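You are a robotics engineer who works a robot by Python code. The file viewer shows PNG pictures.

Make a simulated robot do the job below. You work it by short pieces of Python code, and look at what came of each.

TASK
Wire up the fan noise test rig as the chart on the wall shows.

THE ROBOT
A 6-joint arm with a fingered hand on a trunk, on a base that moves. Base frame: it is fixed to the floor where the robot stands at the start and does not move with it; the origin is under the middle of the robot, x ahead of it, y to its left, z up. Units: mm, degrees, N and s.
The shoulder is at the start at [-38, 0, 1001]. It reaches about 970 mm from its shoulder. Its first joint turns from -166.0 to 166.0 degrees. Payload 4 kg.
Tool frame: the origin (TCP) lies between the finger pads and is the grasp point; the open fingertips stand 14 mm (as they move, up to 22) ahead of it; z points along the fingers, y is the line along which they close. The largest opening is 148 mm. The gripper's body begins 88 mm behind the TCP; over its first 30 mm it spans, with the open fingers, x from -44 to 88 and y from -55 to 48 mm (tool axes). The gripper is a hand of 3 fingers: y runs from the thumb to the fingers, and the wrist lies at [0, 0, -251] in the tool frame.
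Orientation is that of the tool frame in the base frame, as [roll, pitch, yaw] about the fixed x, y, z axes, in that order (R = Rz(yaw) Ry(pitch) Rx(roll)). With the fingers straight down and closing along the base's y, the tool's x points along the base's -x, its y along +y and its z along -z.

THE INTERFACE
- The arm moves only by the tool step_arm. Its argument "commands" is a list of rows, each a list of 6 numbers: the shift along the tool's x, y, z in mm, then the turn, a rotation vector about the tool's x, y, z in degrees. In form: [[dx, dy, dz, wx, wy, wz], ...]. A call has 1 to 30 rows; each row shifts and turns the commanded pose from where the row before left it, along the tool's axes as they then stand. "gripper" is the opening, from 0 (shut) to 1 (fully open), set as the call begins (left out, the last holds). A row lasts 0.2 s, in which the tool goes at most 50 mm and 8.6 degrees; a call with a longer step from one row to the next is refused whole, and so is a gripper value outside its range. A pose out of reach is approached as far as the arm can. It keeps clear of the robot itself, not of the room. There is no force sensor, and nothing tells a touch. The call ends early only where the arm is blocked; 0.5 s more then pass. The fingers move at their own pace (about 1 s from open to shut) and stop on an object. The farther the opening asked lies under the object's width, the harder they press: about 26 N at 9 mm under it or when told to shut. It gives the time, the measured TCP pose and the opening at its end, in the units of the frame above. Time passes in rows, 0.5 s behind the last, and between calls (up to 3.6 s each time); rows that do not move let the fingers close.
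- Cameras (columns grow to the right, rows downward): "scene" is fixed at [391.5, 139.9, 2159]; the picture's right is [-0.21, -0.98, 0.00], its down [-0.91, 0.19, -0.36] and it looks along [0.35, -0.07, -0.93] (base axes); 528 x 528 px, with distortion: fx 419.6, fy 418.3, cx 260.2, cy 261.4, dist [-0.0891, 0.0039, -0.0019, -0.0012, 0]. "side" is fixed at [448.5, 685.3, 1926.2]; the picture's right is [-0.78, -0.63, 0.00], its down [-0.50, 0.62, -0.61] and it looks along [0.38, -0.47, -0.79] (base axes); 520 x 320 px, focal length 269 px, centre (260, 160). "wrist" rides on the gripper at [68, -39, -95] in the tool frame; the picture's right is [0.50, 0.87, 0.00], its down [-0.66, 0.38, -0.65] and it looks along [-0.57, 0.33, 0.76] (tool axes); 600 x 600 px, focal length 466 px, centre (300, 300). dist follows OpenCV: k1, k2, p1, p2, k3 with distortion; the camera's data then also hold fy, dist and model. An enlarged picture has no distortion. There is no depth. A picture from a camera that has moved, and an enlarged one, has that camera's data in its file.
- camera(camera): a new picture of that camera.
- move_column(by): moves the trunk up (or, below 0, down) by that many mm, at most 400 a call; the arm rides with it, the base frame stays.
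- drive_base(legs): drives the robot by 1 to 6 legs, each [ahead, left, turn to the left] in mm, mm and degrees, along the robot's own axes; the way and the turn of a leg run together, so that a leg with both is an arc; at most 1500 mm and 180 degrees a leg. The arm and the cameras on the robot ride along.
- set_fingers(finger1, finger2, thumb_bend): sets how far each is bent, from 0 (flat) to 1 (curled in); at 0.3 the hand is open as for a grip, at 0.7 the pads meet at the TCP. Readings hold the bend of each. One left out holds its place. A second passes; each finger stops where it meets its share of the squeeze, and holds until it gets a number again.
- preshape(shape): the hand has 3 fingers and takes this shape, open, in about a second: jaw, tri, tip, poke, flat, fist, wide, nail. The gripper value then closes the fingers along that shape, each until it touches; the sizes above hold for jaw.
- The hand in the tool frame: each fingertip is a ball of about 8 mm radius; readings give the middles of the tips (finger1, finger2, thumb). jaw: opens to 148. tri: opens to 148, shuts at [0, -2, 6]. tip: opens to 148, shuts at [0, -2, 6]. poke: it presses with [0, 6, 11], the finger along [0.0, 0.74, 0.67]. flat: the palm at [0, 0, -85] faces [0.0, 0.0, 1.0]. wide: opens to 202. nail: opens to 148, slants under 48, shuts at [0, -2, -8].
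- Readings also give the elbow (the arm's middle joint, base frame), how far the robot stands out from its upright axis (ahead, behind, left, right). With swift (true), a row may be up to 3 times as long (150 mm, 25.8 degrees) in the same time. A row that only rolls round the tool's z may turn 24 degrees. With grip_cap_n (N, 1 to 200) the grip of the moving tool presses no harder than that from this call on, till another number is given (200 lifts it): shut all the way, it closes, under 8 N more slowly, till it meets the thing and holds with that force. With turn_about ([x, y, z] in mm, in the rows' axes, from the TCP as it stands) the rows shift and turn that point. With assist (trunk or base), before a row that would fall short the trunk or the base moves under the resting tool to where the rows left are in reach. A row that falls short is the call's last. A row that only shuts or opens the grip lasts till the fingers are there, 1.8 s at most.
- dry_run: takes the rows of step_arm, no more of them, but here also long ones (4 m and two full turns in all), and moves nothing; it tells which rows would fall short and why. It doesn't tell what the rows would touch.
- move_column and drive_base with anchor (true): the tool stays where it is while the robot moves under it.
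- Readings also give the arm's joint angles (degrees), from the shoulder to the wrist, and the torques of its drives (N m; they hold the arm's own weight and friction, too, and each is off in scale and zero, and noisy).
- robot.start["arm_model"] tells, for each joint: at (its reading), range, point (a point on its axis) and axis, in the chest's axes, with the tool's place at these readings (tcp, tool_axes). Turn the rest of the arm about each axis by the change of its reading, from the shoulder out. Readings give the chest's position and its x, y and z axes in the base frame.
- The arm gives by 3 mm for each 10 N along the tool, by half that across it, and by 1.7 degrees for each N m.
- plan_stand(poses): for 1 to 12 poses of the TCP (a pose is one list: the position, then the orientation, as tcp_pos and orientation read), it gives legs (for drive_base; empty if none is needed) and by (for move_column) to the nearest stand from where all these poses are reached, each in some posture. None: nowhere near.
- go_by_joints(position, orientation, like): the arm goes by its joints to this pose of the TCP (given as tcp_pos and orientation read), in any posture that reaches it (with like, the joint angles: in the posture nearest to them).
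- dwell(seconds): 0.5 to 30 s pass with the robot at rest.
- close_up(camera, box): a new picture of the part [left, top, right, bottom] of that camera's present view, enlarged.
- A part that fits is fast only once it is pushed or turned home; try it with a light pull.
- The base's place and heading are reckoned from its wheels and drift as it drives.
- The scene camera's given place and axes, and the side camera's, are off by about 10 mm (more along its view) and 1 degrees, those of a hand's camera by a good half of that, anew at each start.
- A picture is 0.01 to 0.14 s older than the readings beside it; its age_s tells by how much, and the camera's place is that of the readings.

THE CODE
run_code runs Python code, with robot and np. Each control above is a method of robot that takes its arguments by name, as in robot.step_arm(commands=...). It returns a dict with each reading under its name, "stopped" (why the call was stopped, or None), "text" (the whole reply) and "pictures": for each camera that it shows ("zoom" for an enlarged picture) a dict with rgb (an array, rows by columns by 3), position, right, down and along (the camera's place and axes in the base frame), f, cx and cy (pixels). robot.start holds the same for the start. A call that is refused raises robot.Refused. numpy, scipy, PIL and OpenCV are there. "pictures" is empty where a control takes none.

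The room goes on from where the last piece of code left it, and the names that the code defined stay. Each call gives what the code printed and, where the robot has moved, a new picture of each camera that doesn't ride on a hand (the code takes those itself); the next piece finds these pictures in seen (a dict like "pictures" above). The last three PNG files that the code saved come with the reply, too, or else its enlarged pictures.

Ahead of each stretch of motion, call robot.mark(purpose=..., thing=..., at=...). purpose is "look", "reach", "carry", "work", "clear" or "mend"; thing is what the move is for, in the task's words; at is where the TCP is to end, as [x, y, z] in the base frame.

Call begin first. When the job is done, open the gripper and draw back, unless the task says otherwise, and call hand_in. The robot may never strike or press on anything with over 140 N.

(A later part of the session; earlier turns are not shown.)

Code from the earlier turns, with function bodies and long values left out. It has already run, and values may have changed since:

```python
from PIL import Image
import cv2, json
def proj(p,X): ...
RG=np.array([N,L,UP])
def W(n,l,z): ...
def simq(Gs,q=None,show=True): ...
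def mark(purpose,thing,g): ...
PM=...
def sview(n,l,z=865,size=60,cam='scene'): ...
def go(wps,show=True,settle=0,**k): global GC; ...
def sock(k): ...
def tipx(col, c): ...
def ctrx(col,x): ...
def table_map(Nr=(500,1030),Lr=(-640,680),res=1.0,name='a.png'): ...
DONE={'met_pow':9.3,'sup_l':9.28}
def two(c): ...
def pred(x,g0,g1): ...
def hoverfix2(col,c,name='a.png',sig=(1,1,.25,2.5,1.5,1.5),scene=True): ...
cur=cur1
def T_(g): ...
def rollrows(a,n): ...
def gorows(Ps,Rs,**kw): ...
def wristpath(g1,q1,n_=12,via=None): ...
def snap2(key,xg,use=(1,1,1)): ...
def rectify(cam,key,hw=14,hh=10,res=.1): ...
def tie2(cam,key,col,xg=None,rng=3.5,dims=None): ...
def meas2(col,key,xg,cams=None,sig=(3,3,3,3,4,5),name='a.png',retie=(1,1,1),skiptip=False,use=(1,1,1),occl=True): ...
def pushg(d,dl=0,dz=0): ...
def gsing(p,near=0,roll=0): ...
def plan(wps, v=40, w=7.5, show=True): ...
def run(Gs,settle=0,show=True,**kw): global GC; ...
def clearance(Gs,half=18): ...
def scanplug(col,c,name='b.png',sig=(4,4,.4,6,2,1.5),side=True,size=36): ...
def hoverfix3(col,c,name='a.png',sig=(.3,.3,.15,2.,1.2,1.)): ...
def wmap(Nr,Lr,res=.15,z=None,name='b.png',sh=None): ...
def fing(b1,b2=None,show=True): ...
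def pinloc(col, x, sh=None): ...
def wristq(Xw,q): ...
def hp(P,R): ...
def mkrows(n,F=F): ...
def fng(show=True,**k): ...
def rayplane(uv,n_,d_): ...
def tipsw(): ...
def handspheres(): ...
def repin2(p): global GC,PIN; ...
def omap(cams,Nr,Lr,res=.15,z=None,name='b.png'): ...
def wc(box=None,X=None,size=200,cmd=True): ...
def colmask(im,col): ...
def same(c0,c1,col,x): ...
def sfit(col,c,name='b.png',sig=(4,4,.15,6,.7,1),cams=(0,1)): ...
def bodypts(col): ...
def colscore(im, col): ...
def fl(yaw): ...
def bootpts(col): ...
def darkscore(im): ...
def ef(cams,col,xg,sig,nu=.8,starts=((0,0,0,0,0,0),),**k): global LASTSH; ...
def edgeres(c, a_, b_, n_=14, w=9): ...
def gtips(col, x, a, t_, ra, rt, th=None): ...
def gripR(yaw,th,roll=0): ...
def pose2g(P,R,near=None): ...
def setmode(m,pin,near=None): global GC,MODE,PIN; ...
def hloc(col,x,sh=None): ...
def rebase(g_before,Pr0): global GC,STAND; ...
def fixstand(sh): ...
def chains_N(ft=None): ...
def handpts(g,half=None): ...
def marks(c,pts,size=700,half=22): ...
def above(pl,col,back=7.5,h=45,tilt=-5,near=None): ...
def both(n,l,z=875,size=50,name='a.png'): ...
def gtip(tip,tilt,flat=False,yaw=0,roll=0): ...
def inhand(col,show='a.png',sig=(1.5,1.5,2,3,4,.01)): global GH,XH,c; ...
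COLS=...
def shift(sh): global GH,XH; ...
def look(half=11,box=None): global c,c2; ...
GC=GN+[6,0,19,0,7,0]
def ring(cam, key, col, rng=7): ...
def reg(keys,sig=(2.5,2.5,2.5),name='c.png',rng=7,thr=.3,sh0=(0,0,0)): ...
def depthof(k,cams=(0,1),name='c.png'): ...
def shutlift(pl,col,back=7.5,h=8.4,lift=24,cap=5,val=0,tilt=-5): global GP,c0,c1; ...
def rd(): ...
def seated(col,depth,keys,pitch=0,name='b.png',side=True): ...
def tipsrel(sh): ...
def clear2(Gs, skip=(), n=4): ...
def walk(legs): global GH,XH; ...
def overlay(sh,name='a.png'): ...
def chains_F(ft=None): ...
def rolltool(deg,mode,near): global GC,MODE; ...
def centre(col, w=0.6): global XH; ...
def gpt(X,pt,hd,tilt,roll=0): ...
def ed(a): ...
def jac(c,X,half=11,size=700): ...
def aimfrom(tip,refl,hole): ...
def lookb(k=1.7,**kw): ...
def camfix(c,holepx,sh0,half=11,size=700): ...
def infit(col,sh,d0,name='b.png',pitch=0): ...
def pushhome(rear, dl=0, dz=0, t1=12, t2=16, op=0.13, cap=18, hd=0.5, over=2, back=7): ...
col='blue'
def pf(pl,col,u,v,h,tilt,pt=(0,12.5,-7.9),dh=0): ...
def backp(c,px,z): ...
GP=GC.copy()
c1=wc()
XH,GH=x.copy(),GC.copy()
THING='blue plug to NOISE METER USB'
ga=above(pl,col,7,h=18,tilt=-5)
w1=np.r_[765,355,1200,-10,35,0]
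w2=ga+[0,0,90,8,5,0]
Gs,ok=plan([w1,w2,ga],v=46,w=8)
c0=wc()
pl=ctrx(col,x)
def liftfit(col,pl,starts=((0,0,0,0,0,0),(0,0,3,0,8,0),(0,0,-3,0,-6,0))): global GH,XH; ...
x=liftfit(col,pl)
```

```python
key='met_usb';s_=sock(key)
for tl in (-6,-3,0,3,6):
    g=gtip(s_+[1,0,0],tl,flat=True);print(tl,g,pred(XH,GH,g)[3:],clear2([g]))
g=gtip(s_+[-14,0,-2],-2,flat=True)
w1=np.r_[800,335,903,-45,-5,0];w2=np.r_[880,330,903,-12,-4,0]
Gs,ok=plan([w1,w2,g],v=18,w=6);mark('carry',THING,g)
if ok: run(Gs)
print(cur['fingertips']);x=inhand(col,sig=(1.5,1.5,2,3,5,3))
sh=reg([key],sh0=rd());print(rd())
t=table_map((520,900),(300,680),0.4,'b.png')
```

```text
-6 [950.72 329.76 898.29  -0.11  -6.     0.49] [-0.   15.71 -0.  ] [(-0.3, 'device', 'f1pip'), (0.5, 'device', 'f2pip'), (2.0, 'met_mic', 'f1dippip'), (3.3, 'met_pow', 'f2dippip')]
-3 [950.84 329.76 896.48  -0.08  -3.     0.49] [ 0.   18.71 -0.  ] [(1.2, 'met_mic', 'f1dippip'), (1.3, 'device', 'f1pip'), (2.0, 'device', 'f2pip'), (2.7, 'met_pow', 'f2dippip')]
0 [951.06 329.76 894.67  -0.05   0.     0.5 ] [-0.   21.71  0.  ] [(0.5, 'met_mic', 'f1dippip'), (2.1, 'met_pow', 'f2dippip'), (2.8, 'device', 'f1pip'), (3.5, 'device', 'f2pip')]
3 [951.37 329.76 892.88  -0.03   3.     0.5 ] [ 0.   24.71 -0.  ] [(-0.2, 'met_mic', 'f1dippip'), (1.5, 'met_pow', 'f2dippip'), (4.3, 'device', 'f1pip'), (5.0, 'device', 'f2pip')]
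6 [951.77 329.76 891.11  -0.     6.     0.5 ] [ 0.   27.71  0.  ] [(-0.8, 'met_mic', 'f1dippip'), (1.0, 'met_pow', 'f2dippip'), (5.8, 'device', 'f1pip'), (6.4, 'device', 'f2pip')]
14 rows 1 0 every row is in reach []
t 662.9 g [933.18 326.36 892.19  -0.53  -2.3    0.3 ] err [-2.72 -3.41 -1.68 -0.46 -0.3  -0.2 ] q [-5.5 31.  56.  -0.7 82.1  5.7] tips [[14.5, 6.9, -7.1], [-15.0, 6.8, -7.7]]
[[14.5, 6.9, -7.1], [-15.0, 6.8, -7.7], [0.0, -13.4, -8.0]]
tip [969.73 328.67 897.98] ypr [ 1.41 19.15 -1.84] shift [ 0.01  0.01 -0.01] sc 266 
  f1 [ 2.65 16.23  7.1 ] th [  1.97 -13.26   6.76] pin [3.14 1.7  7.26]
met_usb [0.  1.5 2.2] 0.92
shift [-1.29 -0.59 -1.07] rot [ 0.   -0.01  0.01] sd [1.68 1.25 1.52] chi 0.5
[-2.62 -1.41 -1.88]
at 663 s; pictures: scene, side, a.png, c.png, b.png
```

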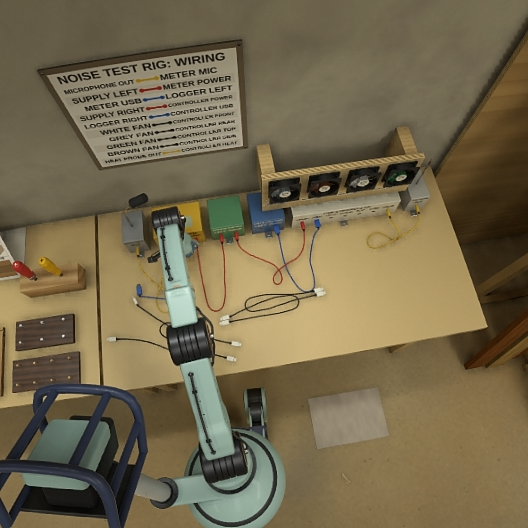

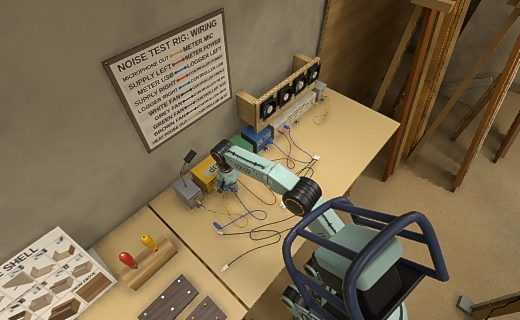

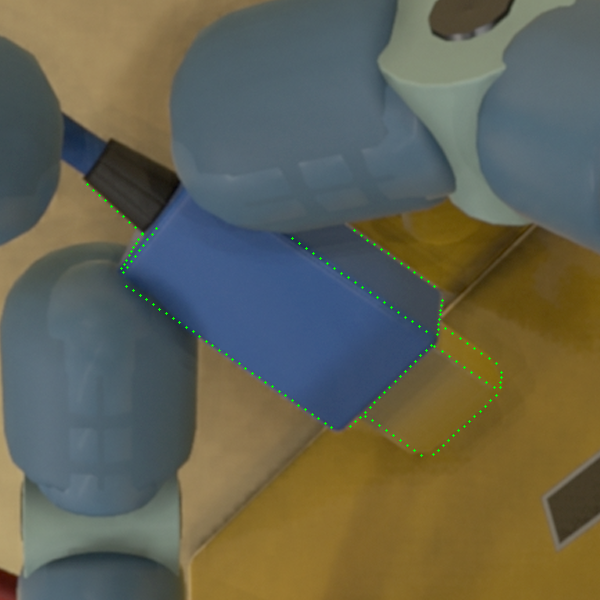

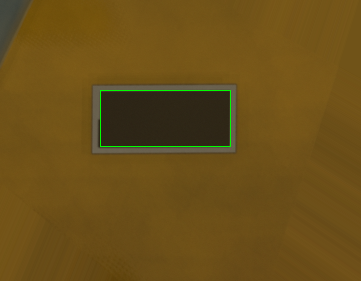

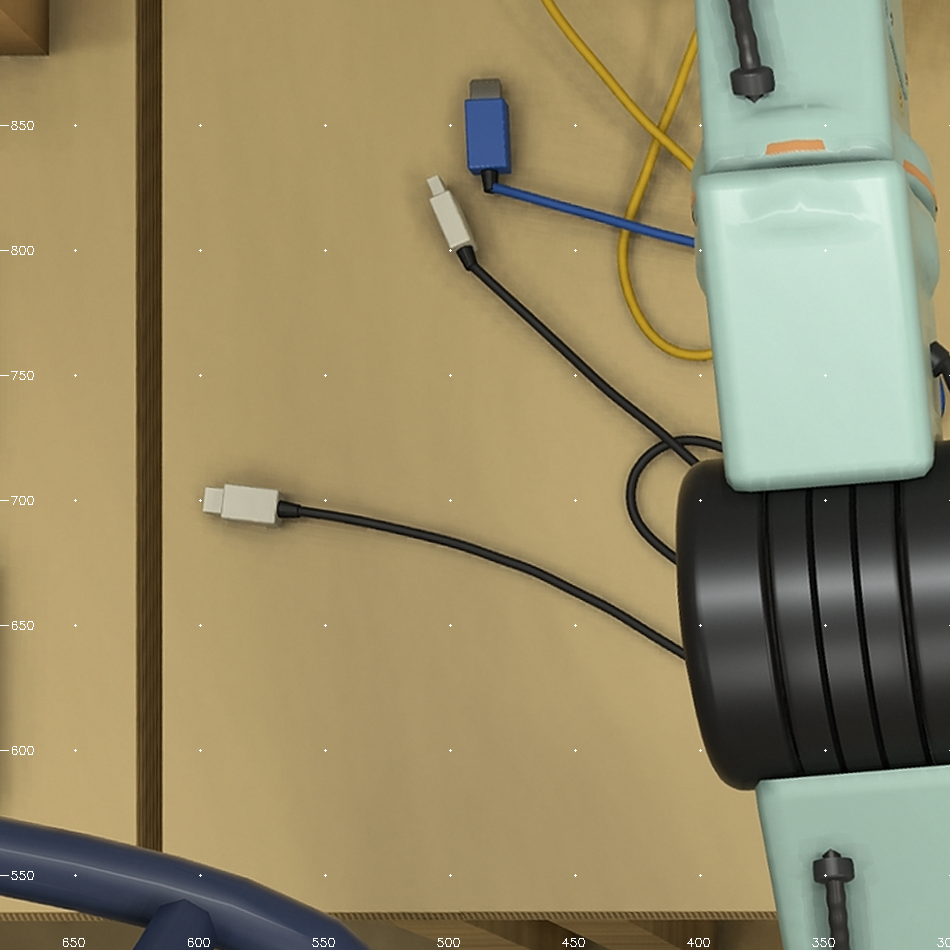

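```python
shift(sh)
g=gtip(s_+[-2,0,-.5],-1.5,flat=True);print(g,pred(XH,GH,g),clear2([g]))
mark('carry',THING,g);go([g],cmd=True,v=4);lookb(1.5,half=14)
```

```text
[948.64 330.29 894.85  -0.86  -1.5    2.24] [982.41 328.59 899.21  -0.    19.69   0.  ] [(0.4, 'met_pow', 'f2dippip'), (1.8, 'met_mic', 'f1dippip'), (4.2, 'device', 'f1pip'), (5.4, 'device', 'f2pip')]
t 664.6 g [947.28 327.76 893.22  -0.93  -2.1    1.8 ] err [-1.36 -2.53 -1.64 -0.07 -0.6  -0.44] q [-4.9 33.8 50.6  0.9 84.4  5.3] tips [[14.5, 6.9, -7.1], [-14.0, 7.4, -6.3]]
[[14.5, 6.9, -7.1], [-14.0, 7.4, -6.3], [0.0, -13.4, -8.0]]
[-1.26 -0.53 -1.84]
at 665 s; pictures: scene, side, a.png
```

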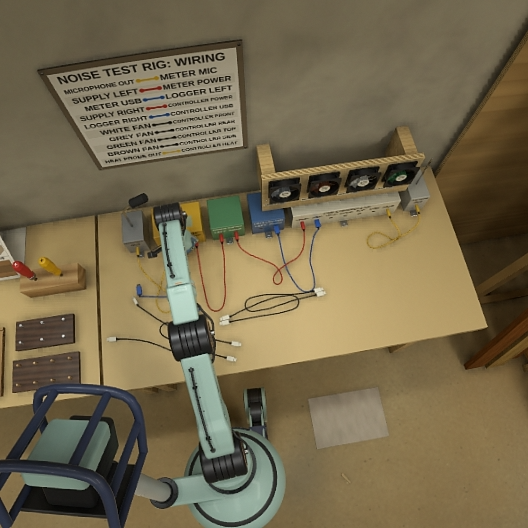

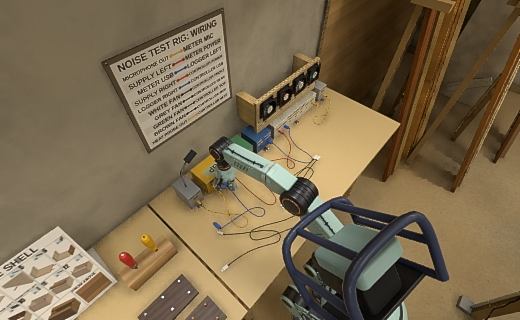

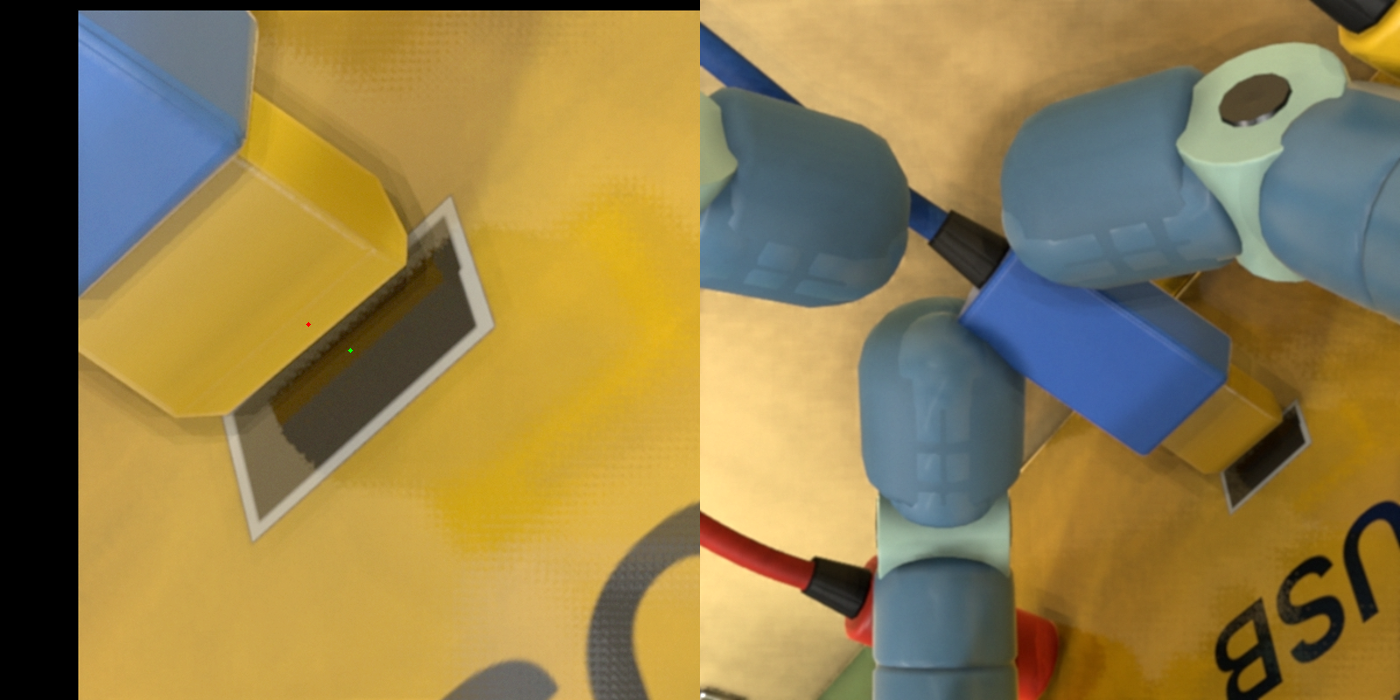

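```python
cz=wc(X=W(*s_),size=100)
im=marks(cz,[s_],size=1100,half=12).astype(float);Image.fromarray(np.clip((im-30)*2.0,0,255).astype(np.uint8)).save('b.png')
print(jac(cz,s_,12,1100)); print(PM['blue'],PM['white'])
x=inhand(col,sig=(1.,1.,1.5,2,3,2),show='c.png')
```

```text
[[ 38.33  31.38  11.21]
 [ 16.17 -29.01  36.8 ]]
{'b': (27.8, 15.8, 9.0), 't': (8.6, 11.4, 4.4), 'rnd': False, 'tb': 0.5} {'b': (21.7, 13.6, 9.2), 't': (7.9, 9.5, 6.0), 'rnd': False, 'tb': 0.5}
tip [982.45 328.79 899.28] ypr [ 0.08 19.62 -0.56] shift [-0.01 -0.01  0.  ] sc 309 
  f1 [ 2.59 15.99  7.17] th [  1.96 -12.44   5.07] pin [3.06 1.46 7.2 ]
at 665 s; pictures: b.png, c.png
```

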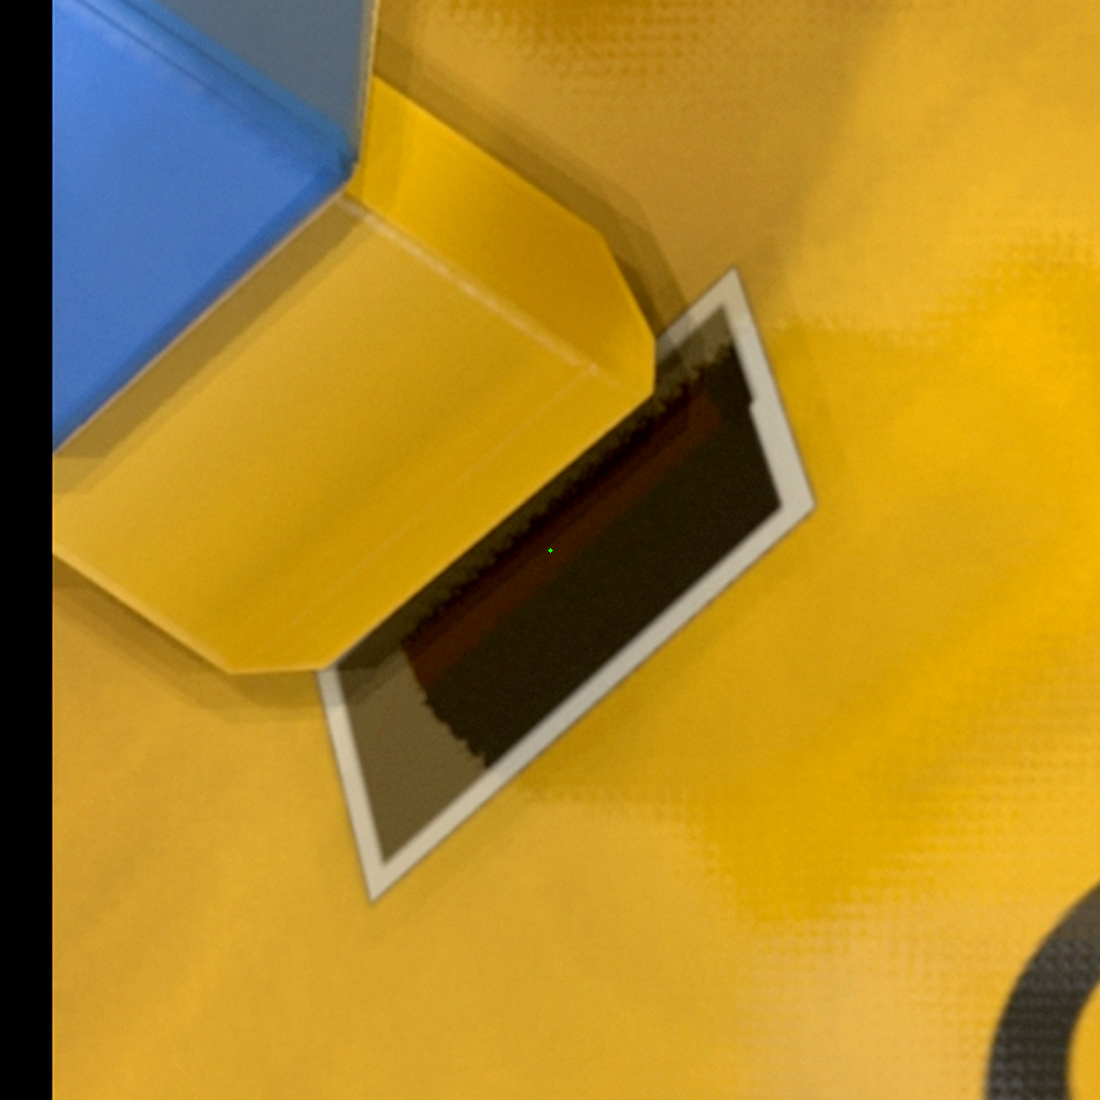

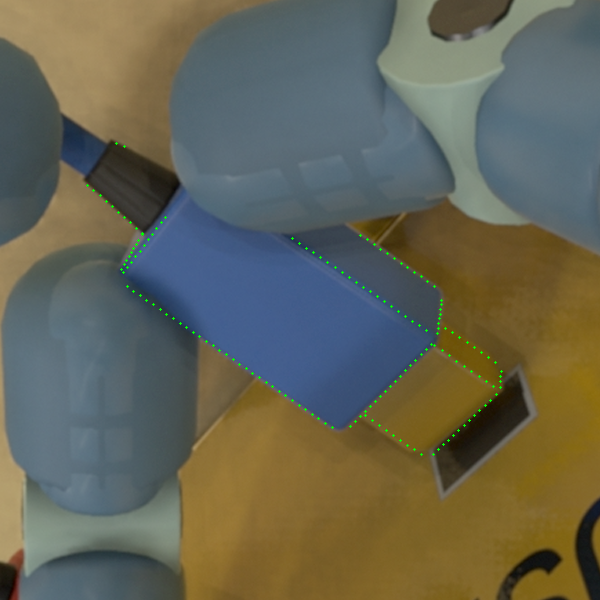

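```python
XH[:3]=s_+[-1.0,-.5,-1.7];GH=GC.copy()
g1=gtip(s_+[-.3,0,-.4],-1.2,flat=True);g2=gtip(s_+[3.8,0,1.3],0,flat=True);print(GC,g1,g2,clear2([g2]))
mark('work',THING,g2);go([g1,g2],cmd=True,v=1.5);lookb(1.5,half=14)
```

```text
[948.64 330.29 894.85  -0.86  -1.5    2.24] [949.35 330.75 895.99  -0.74  -1.2    2.76] [953.53 330.75 896.96  -0.68   0.     2.78] [(0.3, 'device', 'f1pip'), (1.6, 'device', 'f2pip'), (2.6, 'met_mic', 'f1dip'), (2.7, 'met_pow', 'f2dippip')]
t 666.3 g [951.47 327.77 895.01  -1.23  -0.6    2.4 ] err [-2.05 -2.98 -1.95 -0.55 -0.6  -0.38] q [-4.7 33.2 51.5  1.3 82.6  5.4] tips [[14.4, 7.5, -8.0], [-14.1, 6.1, -8.4]]
[[14.4, 7.5, -8.0], [-14.1, 6.1, -8.4], [0.0, -13.4, -8.0]]
[-1.95 -0.98 -2.15]
at 667 s; pictures: scene, side, a.png
```

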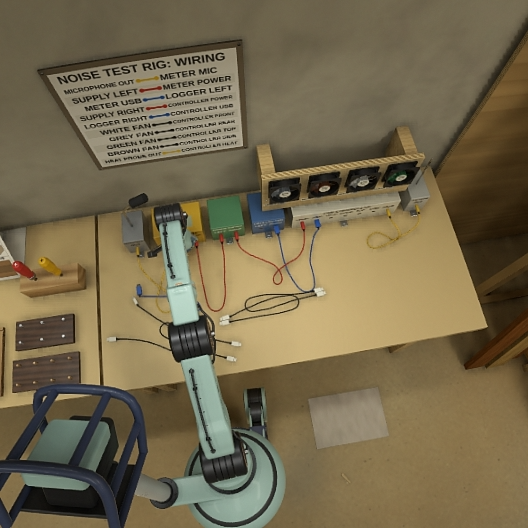

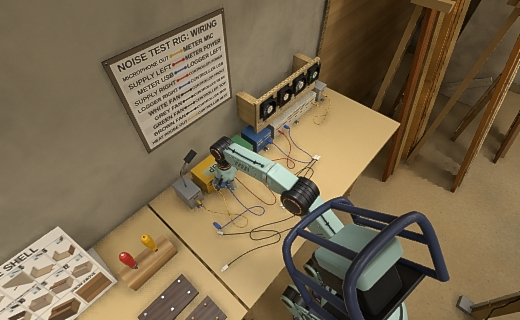

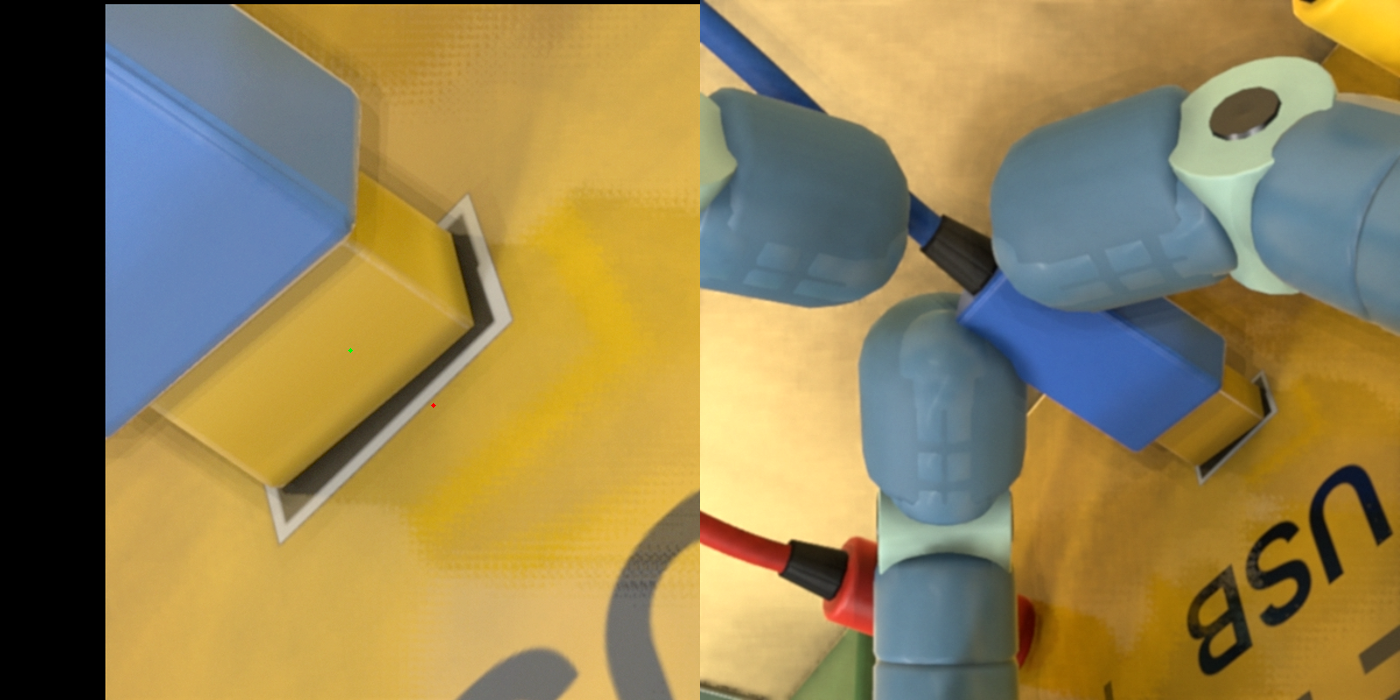

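```python
g1=GC+[.6,.2,6,0,3,0];g2=GC+[2.5,.4,11.5,0,7,0];print(clear2([g1,g2]))
mark('work',THING,g2);go([g1,g2],cmd=True,v=3,w=3);lookb(1.5,half=14);print(tipsrel(rd()))
x=infit(col,rd()+[1.3,.5,1.8],4,pitch=3)
```

```text
[(1.4, 'device', 'f1pip'), (2.8, 'device', 'f2pip'), (5.2, 'met_mic', 'f1dip'), (6.6, 'met_pow', 'f2dip')]
t 668.3 g [952.09 329.05 905.1   -1.23   5.7    2.3 ] err [-3.94 -2.09 -3.36 -0.55 -1.3  -0.48] q [-5.  27.4 60.8  0.6 72.7  5.7] tips [[12.0, 6.7, -7.8], [-12.5, 7.5, -7.9]]
[[12.0, 6.7, -7.8], [-12.5, 7.5, -7.9], [0.0, -13.4, -8.0]]
[-3.84 -0.09 -3.56]
[[-32.84  14.47   5.47]
 [-32.35 -10.01   4.48]
 [-52.96   2.83   2.64]]
depth [ 3.1 -0.1  1. ] ypr [-1.1  1.9  9.7] sc 95 tips [[-31.5, 15.0, 7.3], [-31.1, -9.5, 6.3], [-51.7, 3.3, 4.4]]
at 668 s; pictures: scene, side, a.png, b.png
```

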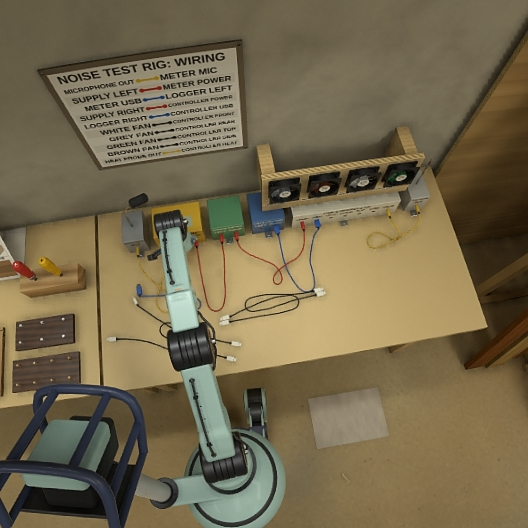

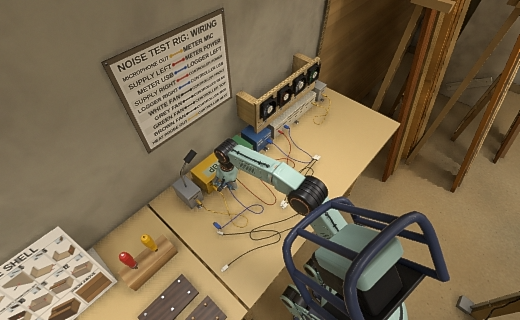

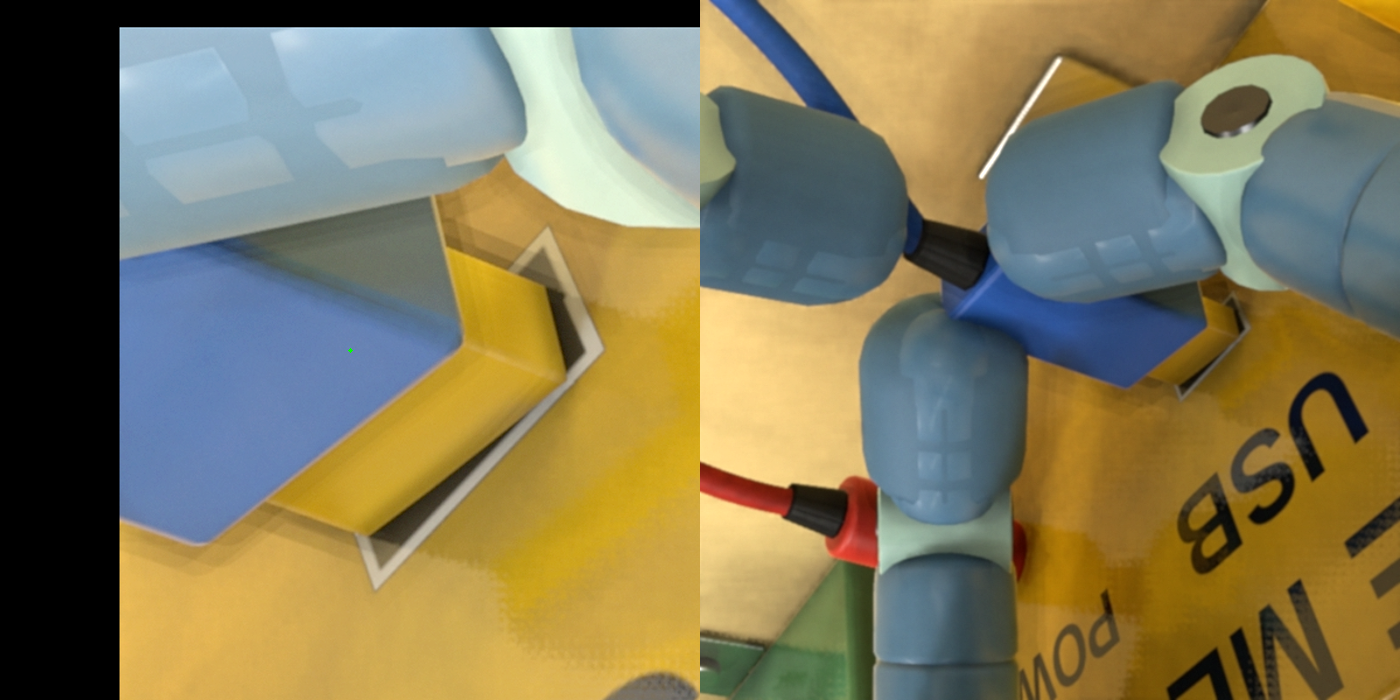

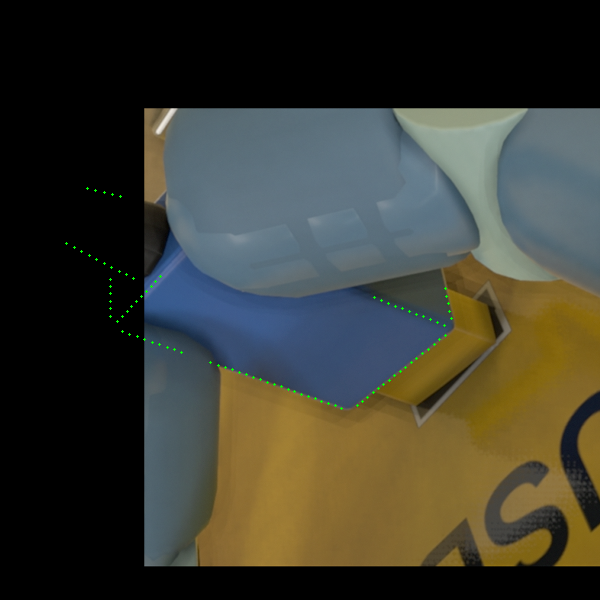

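```python
g1=GC+[2,-.5,-1,0,2,-4];g2=GC+[6,-.8,-2,0,6,-4];print(clear2([g1,g2]))
mark('work',THING,g2);go([g1],cmd=True,v=2,w=3);print(cur['fingertips']);go([g2],cmd=True,v=2,w=3,gripper=0,grip_cap_n=12);lookb(1.5,half=14);print(tipsrel(rd()))
```

```text
[(0.7, 'device', 'f1pip'), (1.5, 'device', 'f2pip'), (8.8, 'met_mic', 'f1dip'), (11.4, 'met_pow', 'f2dip')]
t 669.2 g [953.76 327.94 903.35  -1.33   7.9   -1.5 ] err [-4.27 -2.71 -4.11 -0.65 -1.1  -0.28] q [-6.7 26.4 63.  -4.3 70.   8.6] tips [[12.4, 6.1, -8.7], [-13.0, 6.6, -8.5]]
[[12.4, 6.1, -8.7], [-13.0, 6.6, -8.5], [0.0, -13.4, -8.0]]
t 670.2 g [956.75 328.06 903.51  -1.23  12.3   -1.4 ] err [-5.28 -2.29 -2.95 -0.55 -0.7  -0.18] q [-6.8 23.8 68.2 -5.  63.1  9.1] tips [[12.8, 2.1, -8.3], [-12.9, 3.1, -8.9]]
[[12.8, 2.1, -8.3], [-12.9, 3.1, -8.9], [-0.2, -15.2, -8.0]]
[-5.18 -0.29 -3.15]
[[-32.73  14.31   2.4 ]
 [-32.2  -11.38   3.76]
 [-49.68   1.42  -1.5 ]]
at 670 s; pictures: scene, side, a.png
```

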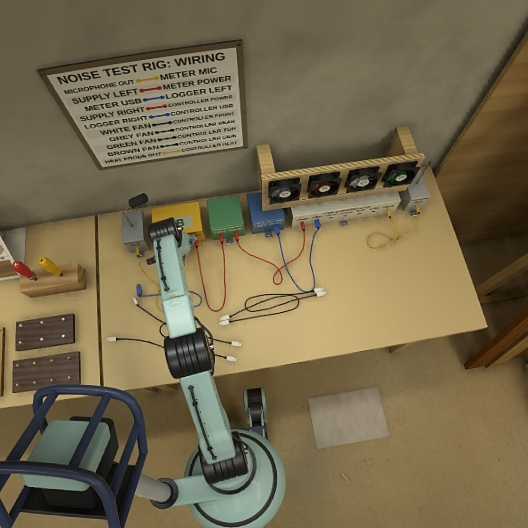

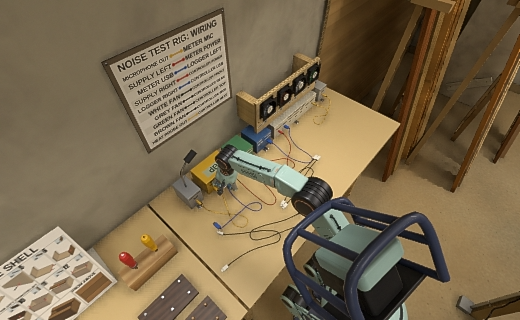

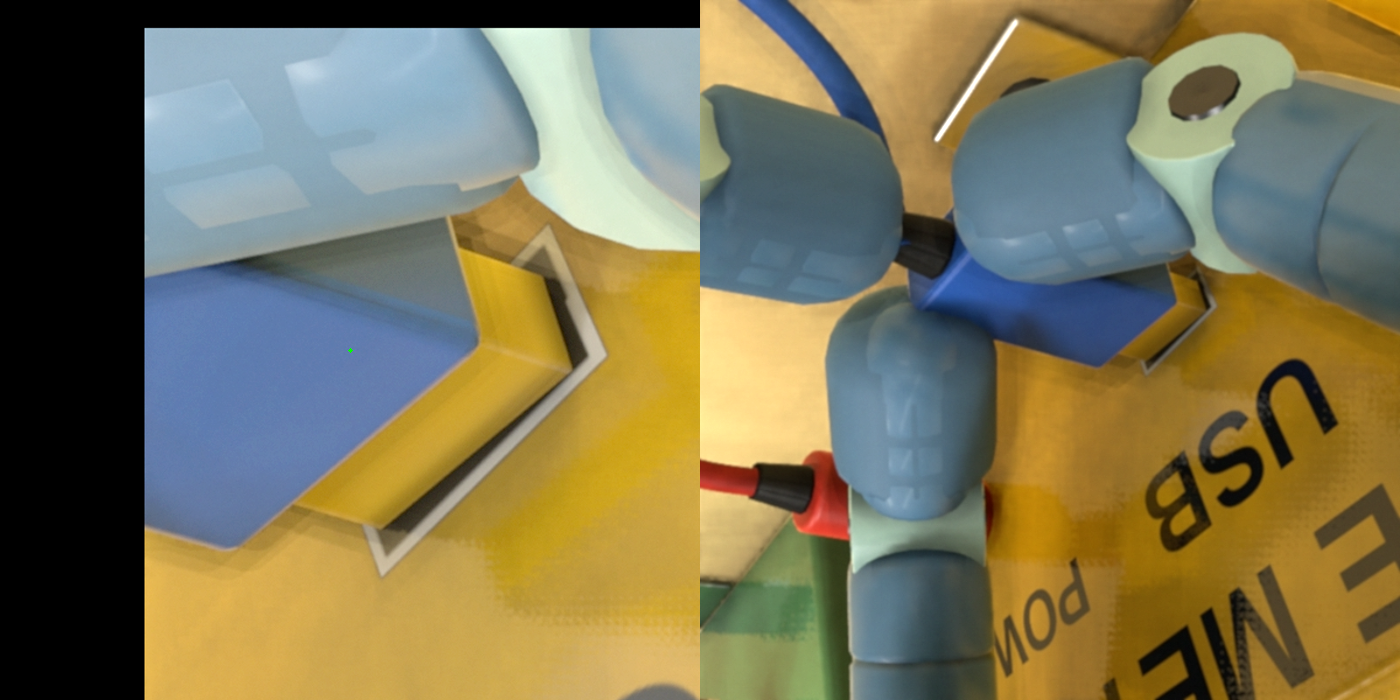

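```python
sh=reg([key],sh0=rd()+[1.3,.5,1.8],sig=(1,1,1),rng=9,thr=.2)
cc=wc(X=W(*(s_-[16,0,0]-sh)),size=170);cc['position']=cc['position']+sh@RG
x=ef([cc],col,np.r_[s_+[4,0,0],0,1,3],(1.5,.3,.3,3,4,4),nu=1.,name='b.png');print(x[:3]-s_,tipsrel(sh),cur['joint torques'])
```

```text
met_usb [0.  4.  6.1] 0.47
shift [-4.73 -0.24 -1.94] rot [ 0.    0.04 -0.04] sd [0.73 0.63 0.67] chi 1.2
tip [987.08 328.53 899.94] ypr [-0.07  1.73  5.52] shift [ 0.3  -0.31  0.69] sc 143 
  f1 [ 6.65 14.91  5.51] th [  7.26 -10.53   9.31] pin [11.88  2.23  7.78]
[ 2.67 -0.06  0.22] [[-32.29  14.36   3.62]
 [-31.75 -11.33   4.97]
 [-49.23   1.47  -0.29]] [2.09, -23.71, 0.28, -13.91, -0.38, -4.0, 0.09]
at 670 s; pictures: c.png, b.png
```

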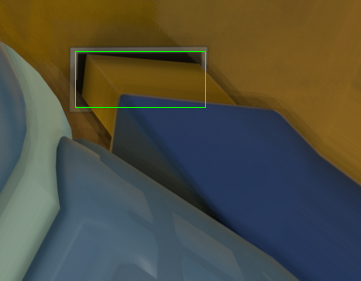

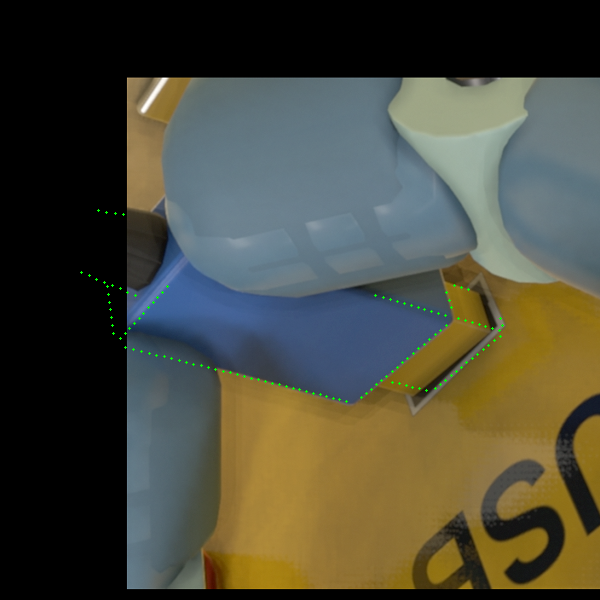

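```python
g1=GC+[0.5,0,.3,0,1,-4];g2=GC+[5.5,0,.3,0,4,-4];print(clear2([g1,g2]))
mark('work',THING,g2);go([g1,g2],cmd=True,v=2,w=3,gripper=0,grip_cap_n=22);lookb(1.5,half=14);print(tipsrel(rd()),cur['joint torques'])
```

```text
[(-1.6, 'device', 'f1pip'), (-0.8, 'device', 'f2pip'), (6.2, 'met_mic', 'f1dip'), (12.4, 'met_pow', 'f2dip')]
t 671.5 g [961.46 327.16 904.7   -1.13  15.9   -5.5 ] err [-6.07 -3.18 -2.06 -0.45 -1.1  -0.28] q [ -8.7  22.8  70.9 -11.3  58.9  13. ] tips [[12.5, 0.5, -8.0], [-13.1, 2.9, -10.0]]
[[12.5, 0.5, -8.0], [-13.1, 2.9, -10.0], [-0.4, -13.3, -9.5]]
[-5.97 -1.18 -2.26]
[[-29.4   12.92   1.61]
 [-27.99 -12.36   6.55]
 [-43.19  -0.     0.2 ]] [1.89, -22.8, 0.58, -12.49, -0.68, -3.44, 0.06]
at 672 s; pictures: scene, side, a.png
```

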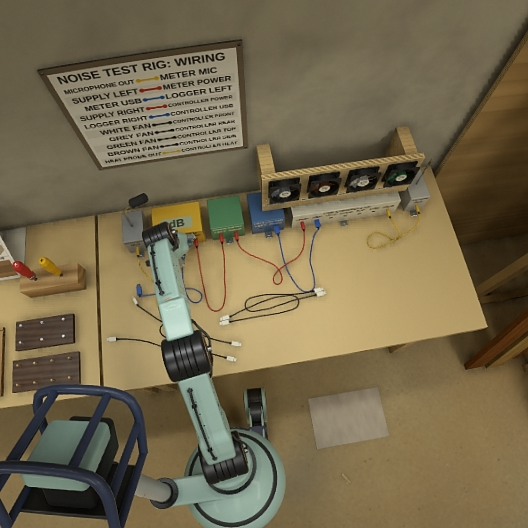

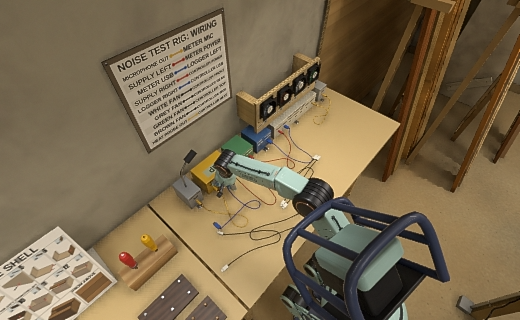

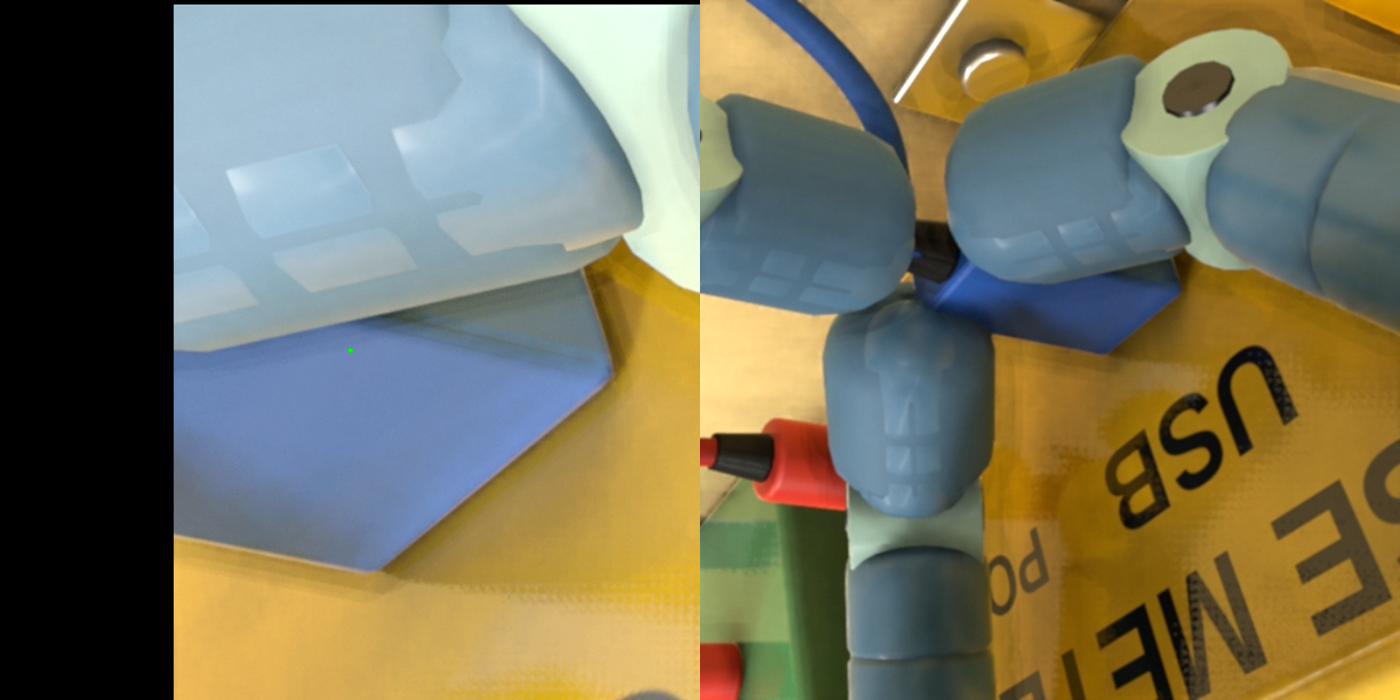

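```python
pl=sfit('blue',(846,485,1),'b.png')
ga=above(pl,col,8,h=19,tilt=-5);print(ga)
g1=GC+[-7,0,0,0,0,1];g2=GC+[-20,0,28,0,-3,4];g3=np.r_[890,400,940,0,4,0];g4=ga+[0,-8,28,0,2,0]
Gs,ok=plan([g1,g2,g3,g4,ga],v=36);print(clear2(Gs[1:],skip=(key,)))
mark('clear',THING,g2);go([g1],cmd=True,v=3,gripper=.19,grip_cap_n=6,settle=1)
THING='blue plug to LOGGER LEFT';Gs,ok=plan([g2,g3,g4,ga],v=36);mark('reach',THING,ga)
if ok: run(Gs,gripper=.22)
c0=wc();x=ef([c0],col,tipx(col,pl),(2,2,.15,3,.5,.5),nu=1.,name='a.png');print(rd(),cur['fingertips'])
Image.fromarray(wc(box=(60,60,540,540))['rgb']).save('b.png');DONE['met_usb']=depthof('met_usb')
```

```text
blue [845.43 485.12   2.71] z 4.7 [0.51 0.52]
[839.54 484.84 878.6    2.71  -5.     0.  ]
10 rows 1 0 every row is in reach []
[(10.5, 'table', 'f1tip'), (12.2, 'table', 'f2tip'), (13.3, 'table', 'thtip'), (28.8, 'device', 'f1dippip')]
t 672.6 g [960.28 327.74 906.29  -1.03  16.7   -4.4 ] err [-0.25 -2.61 -0.47 -0.35 -0.3  -0.18] q [ -8.2  21.5  73.  -10.1  56.9  12.2] tips [[18.6, 11.2, -7.5], [-19.2, 10.6, -8.2]]
9 rows 1 0 every row is in reach []
t 674.9 g [839.13 481.67 879.09   2.07  -5.2   -0.3 ] err [-0.4  -3.17  0.49 -0.65 -0.2  -0.3 ] q [-23.5  23.6  73.2  -3.8  76.1  21.9] tips [[21.3, 11.9, -7.5], [-21.1, 12.4, -7.9]]
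tip [866.57 487.17 864.37] ypr [ 3.67  0.66 -0.17] shift [ 0.27 -0.1   0.08] sc 299 
  f1 [14.39 20.48 13.74] th [ 14.22 -21.93  13.97] pin [ 9.71 -0.75 14.61]
[-0.3  -1.17  0.29] [[21.3, 11.9, -7.5], [-21.1, 12.4, -7.9], [0.0, -23.7, -7.6]]
met_usb depth 7.6 of 8.6 off [0.16 0.24] [1.05 2.19 2.51]
at 675 s; pictures: scene, side, a.png, b.png, c.png
```

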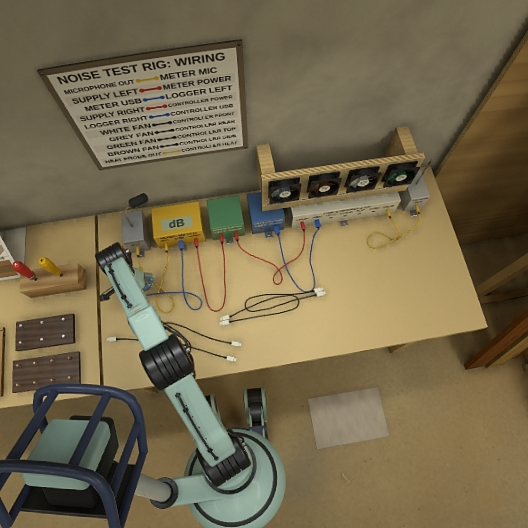

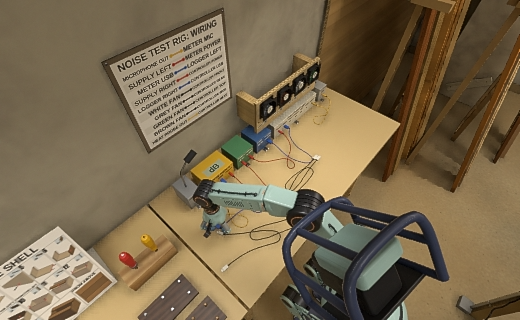

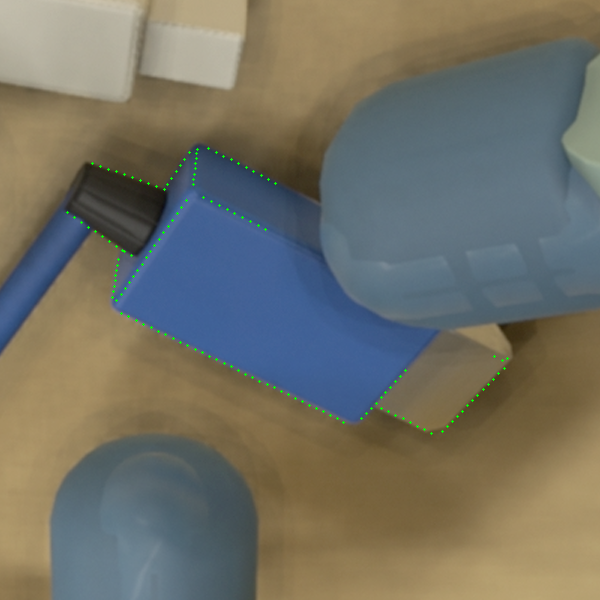

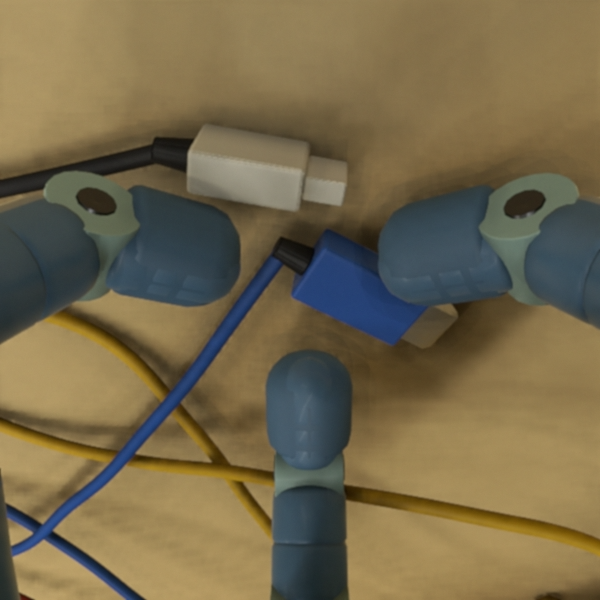

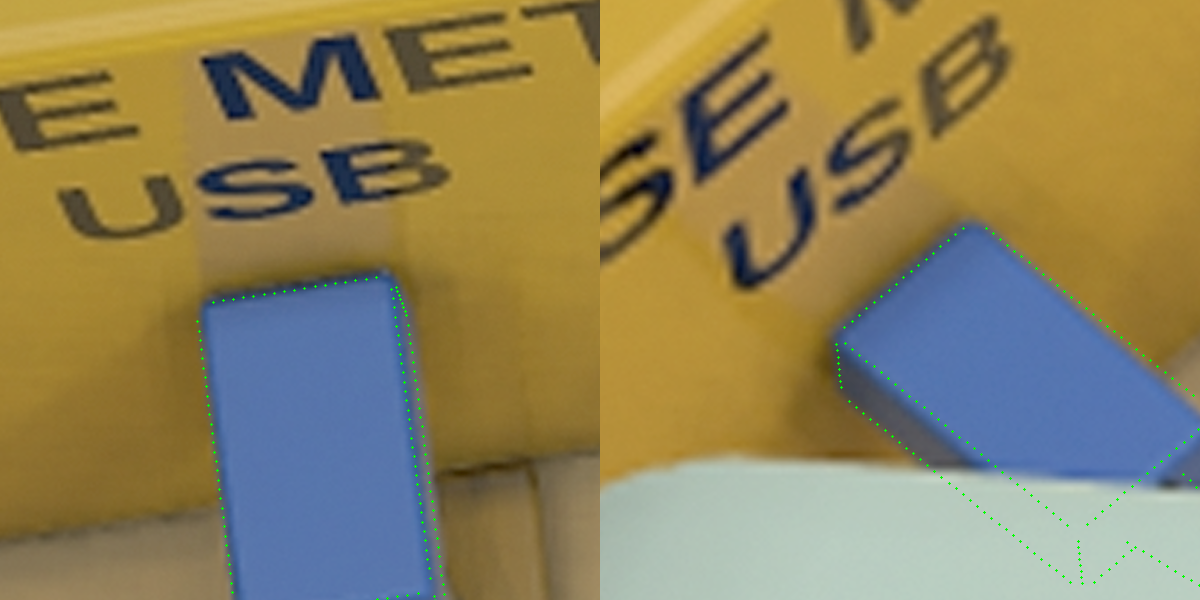

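```python
def topview(k,z=None,res=.05,n0=-45,n1=12,hw=16):
    s=sock(k);col_=COLS[k];z=s[2]+(PM[col_]['b'][2]/2 if not PM[col_]['rnd'] else 0) if z is None else z
    cam=sview(s[0]-16,s[1],s[2],36)
    nn,ll=np.meshgrid(np.arange(n1,n0,-res),np.arange(hw,-hw,-res),indexing='ij')
    X=np.stack([s[0]+nn,s[1]+ll,np.full_like(nn,z)],-1).reshape(-1,3)@RG
    uv=proj(cam,X).reshape(nn.shape+(2,)).astype(np.float32)
    im=cv2.remap(cam['rgb'],uv[...,0],uv[...,1],cv2.INTER_CUBIC)
    for v in (0,-PM[col_]['b'][0]):
        r=int((n1-v)/res);im[r,:80]=(0,255,0);im[r,-80:]=(0,255,0)
    cv2.putText(im,k,(10,30),0,1,(255,255,255),2);return im
print(np.allclose(W(1,2,3),np.array([1,2,3])@RG))
Image.fromarray(np.hstack([topview(k) for k in ('met_usb','log_r','c_usb')])).save('a.png')
```

```text
True
at 675 s; pictures: a.png
```

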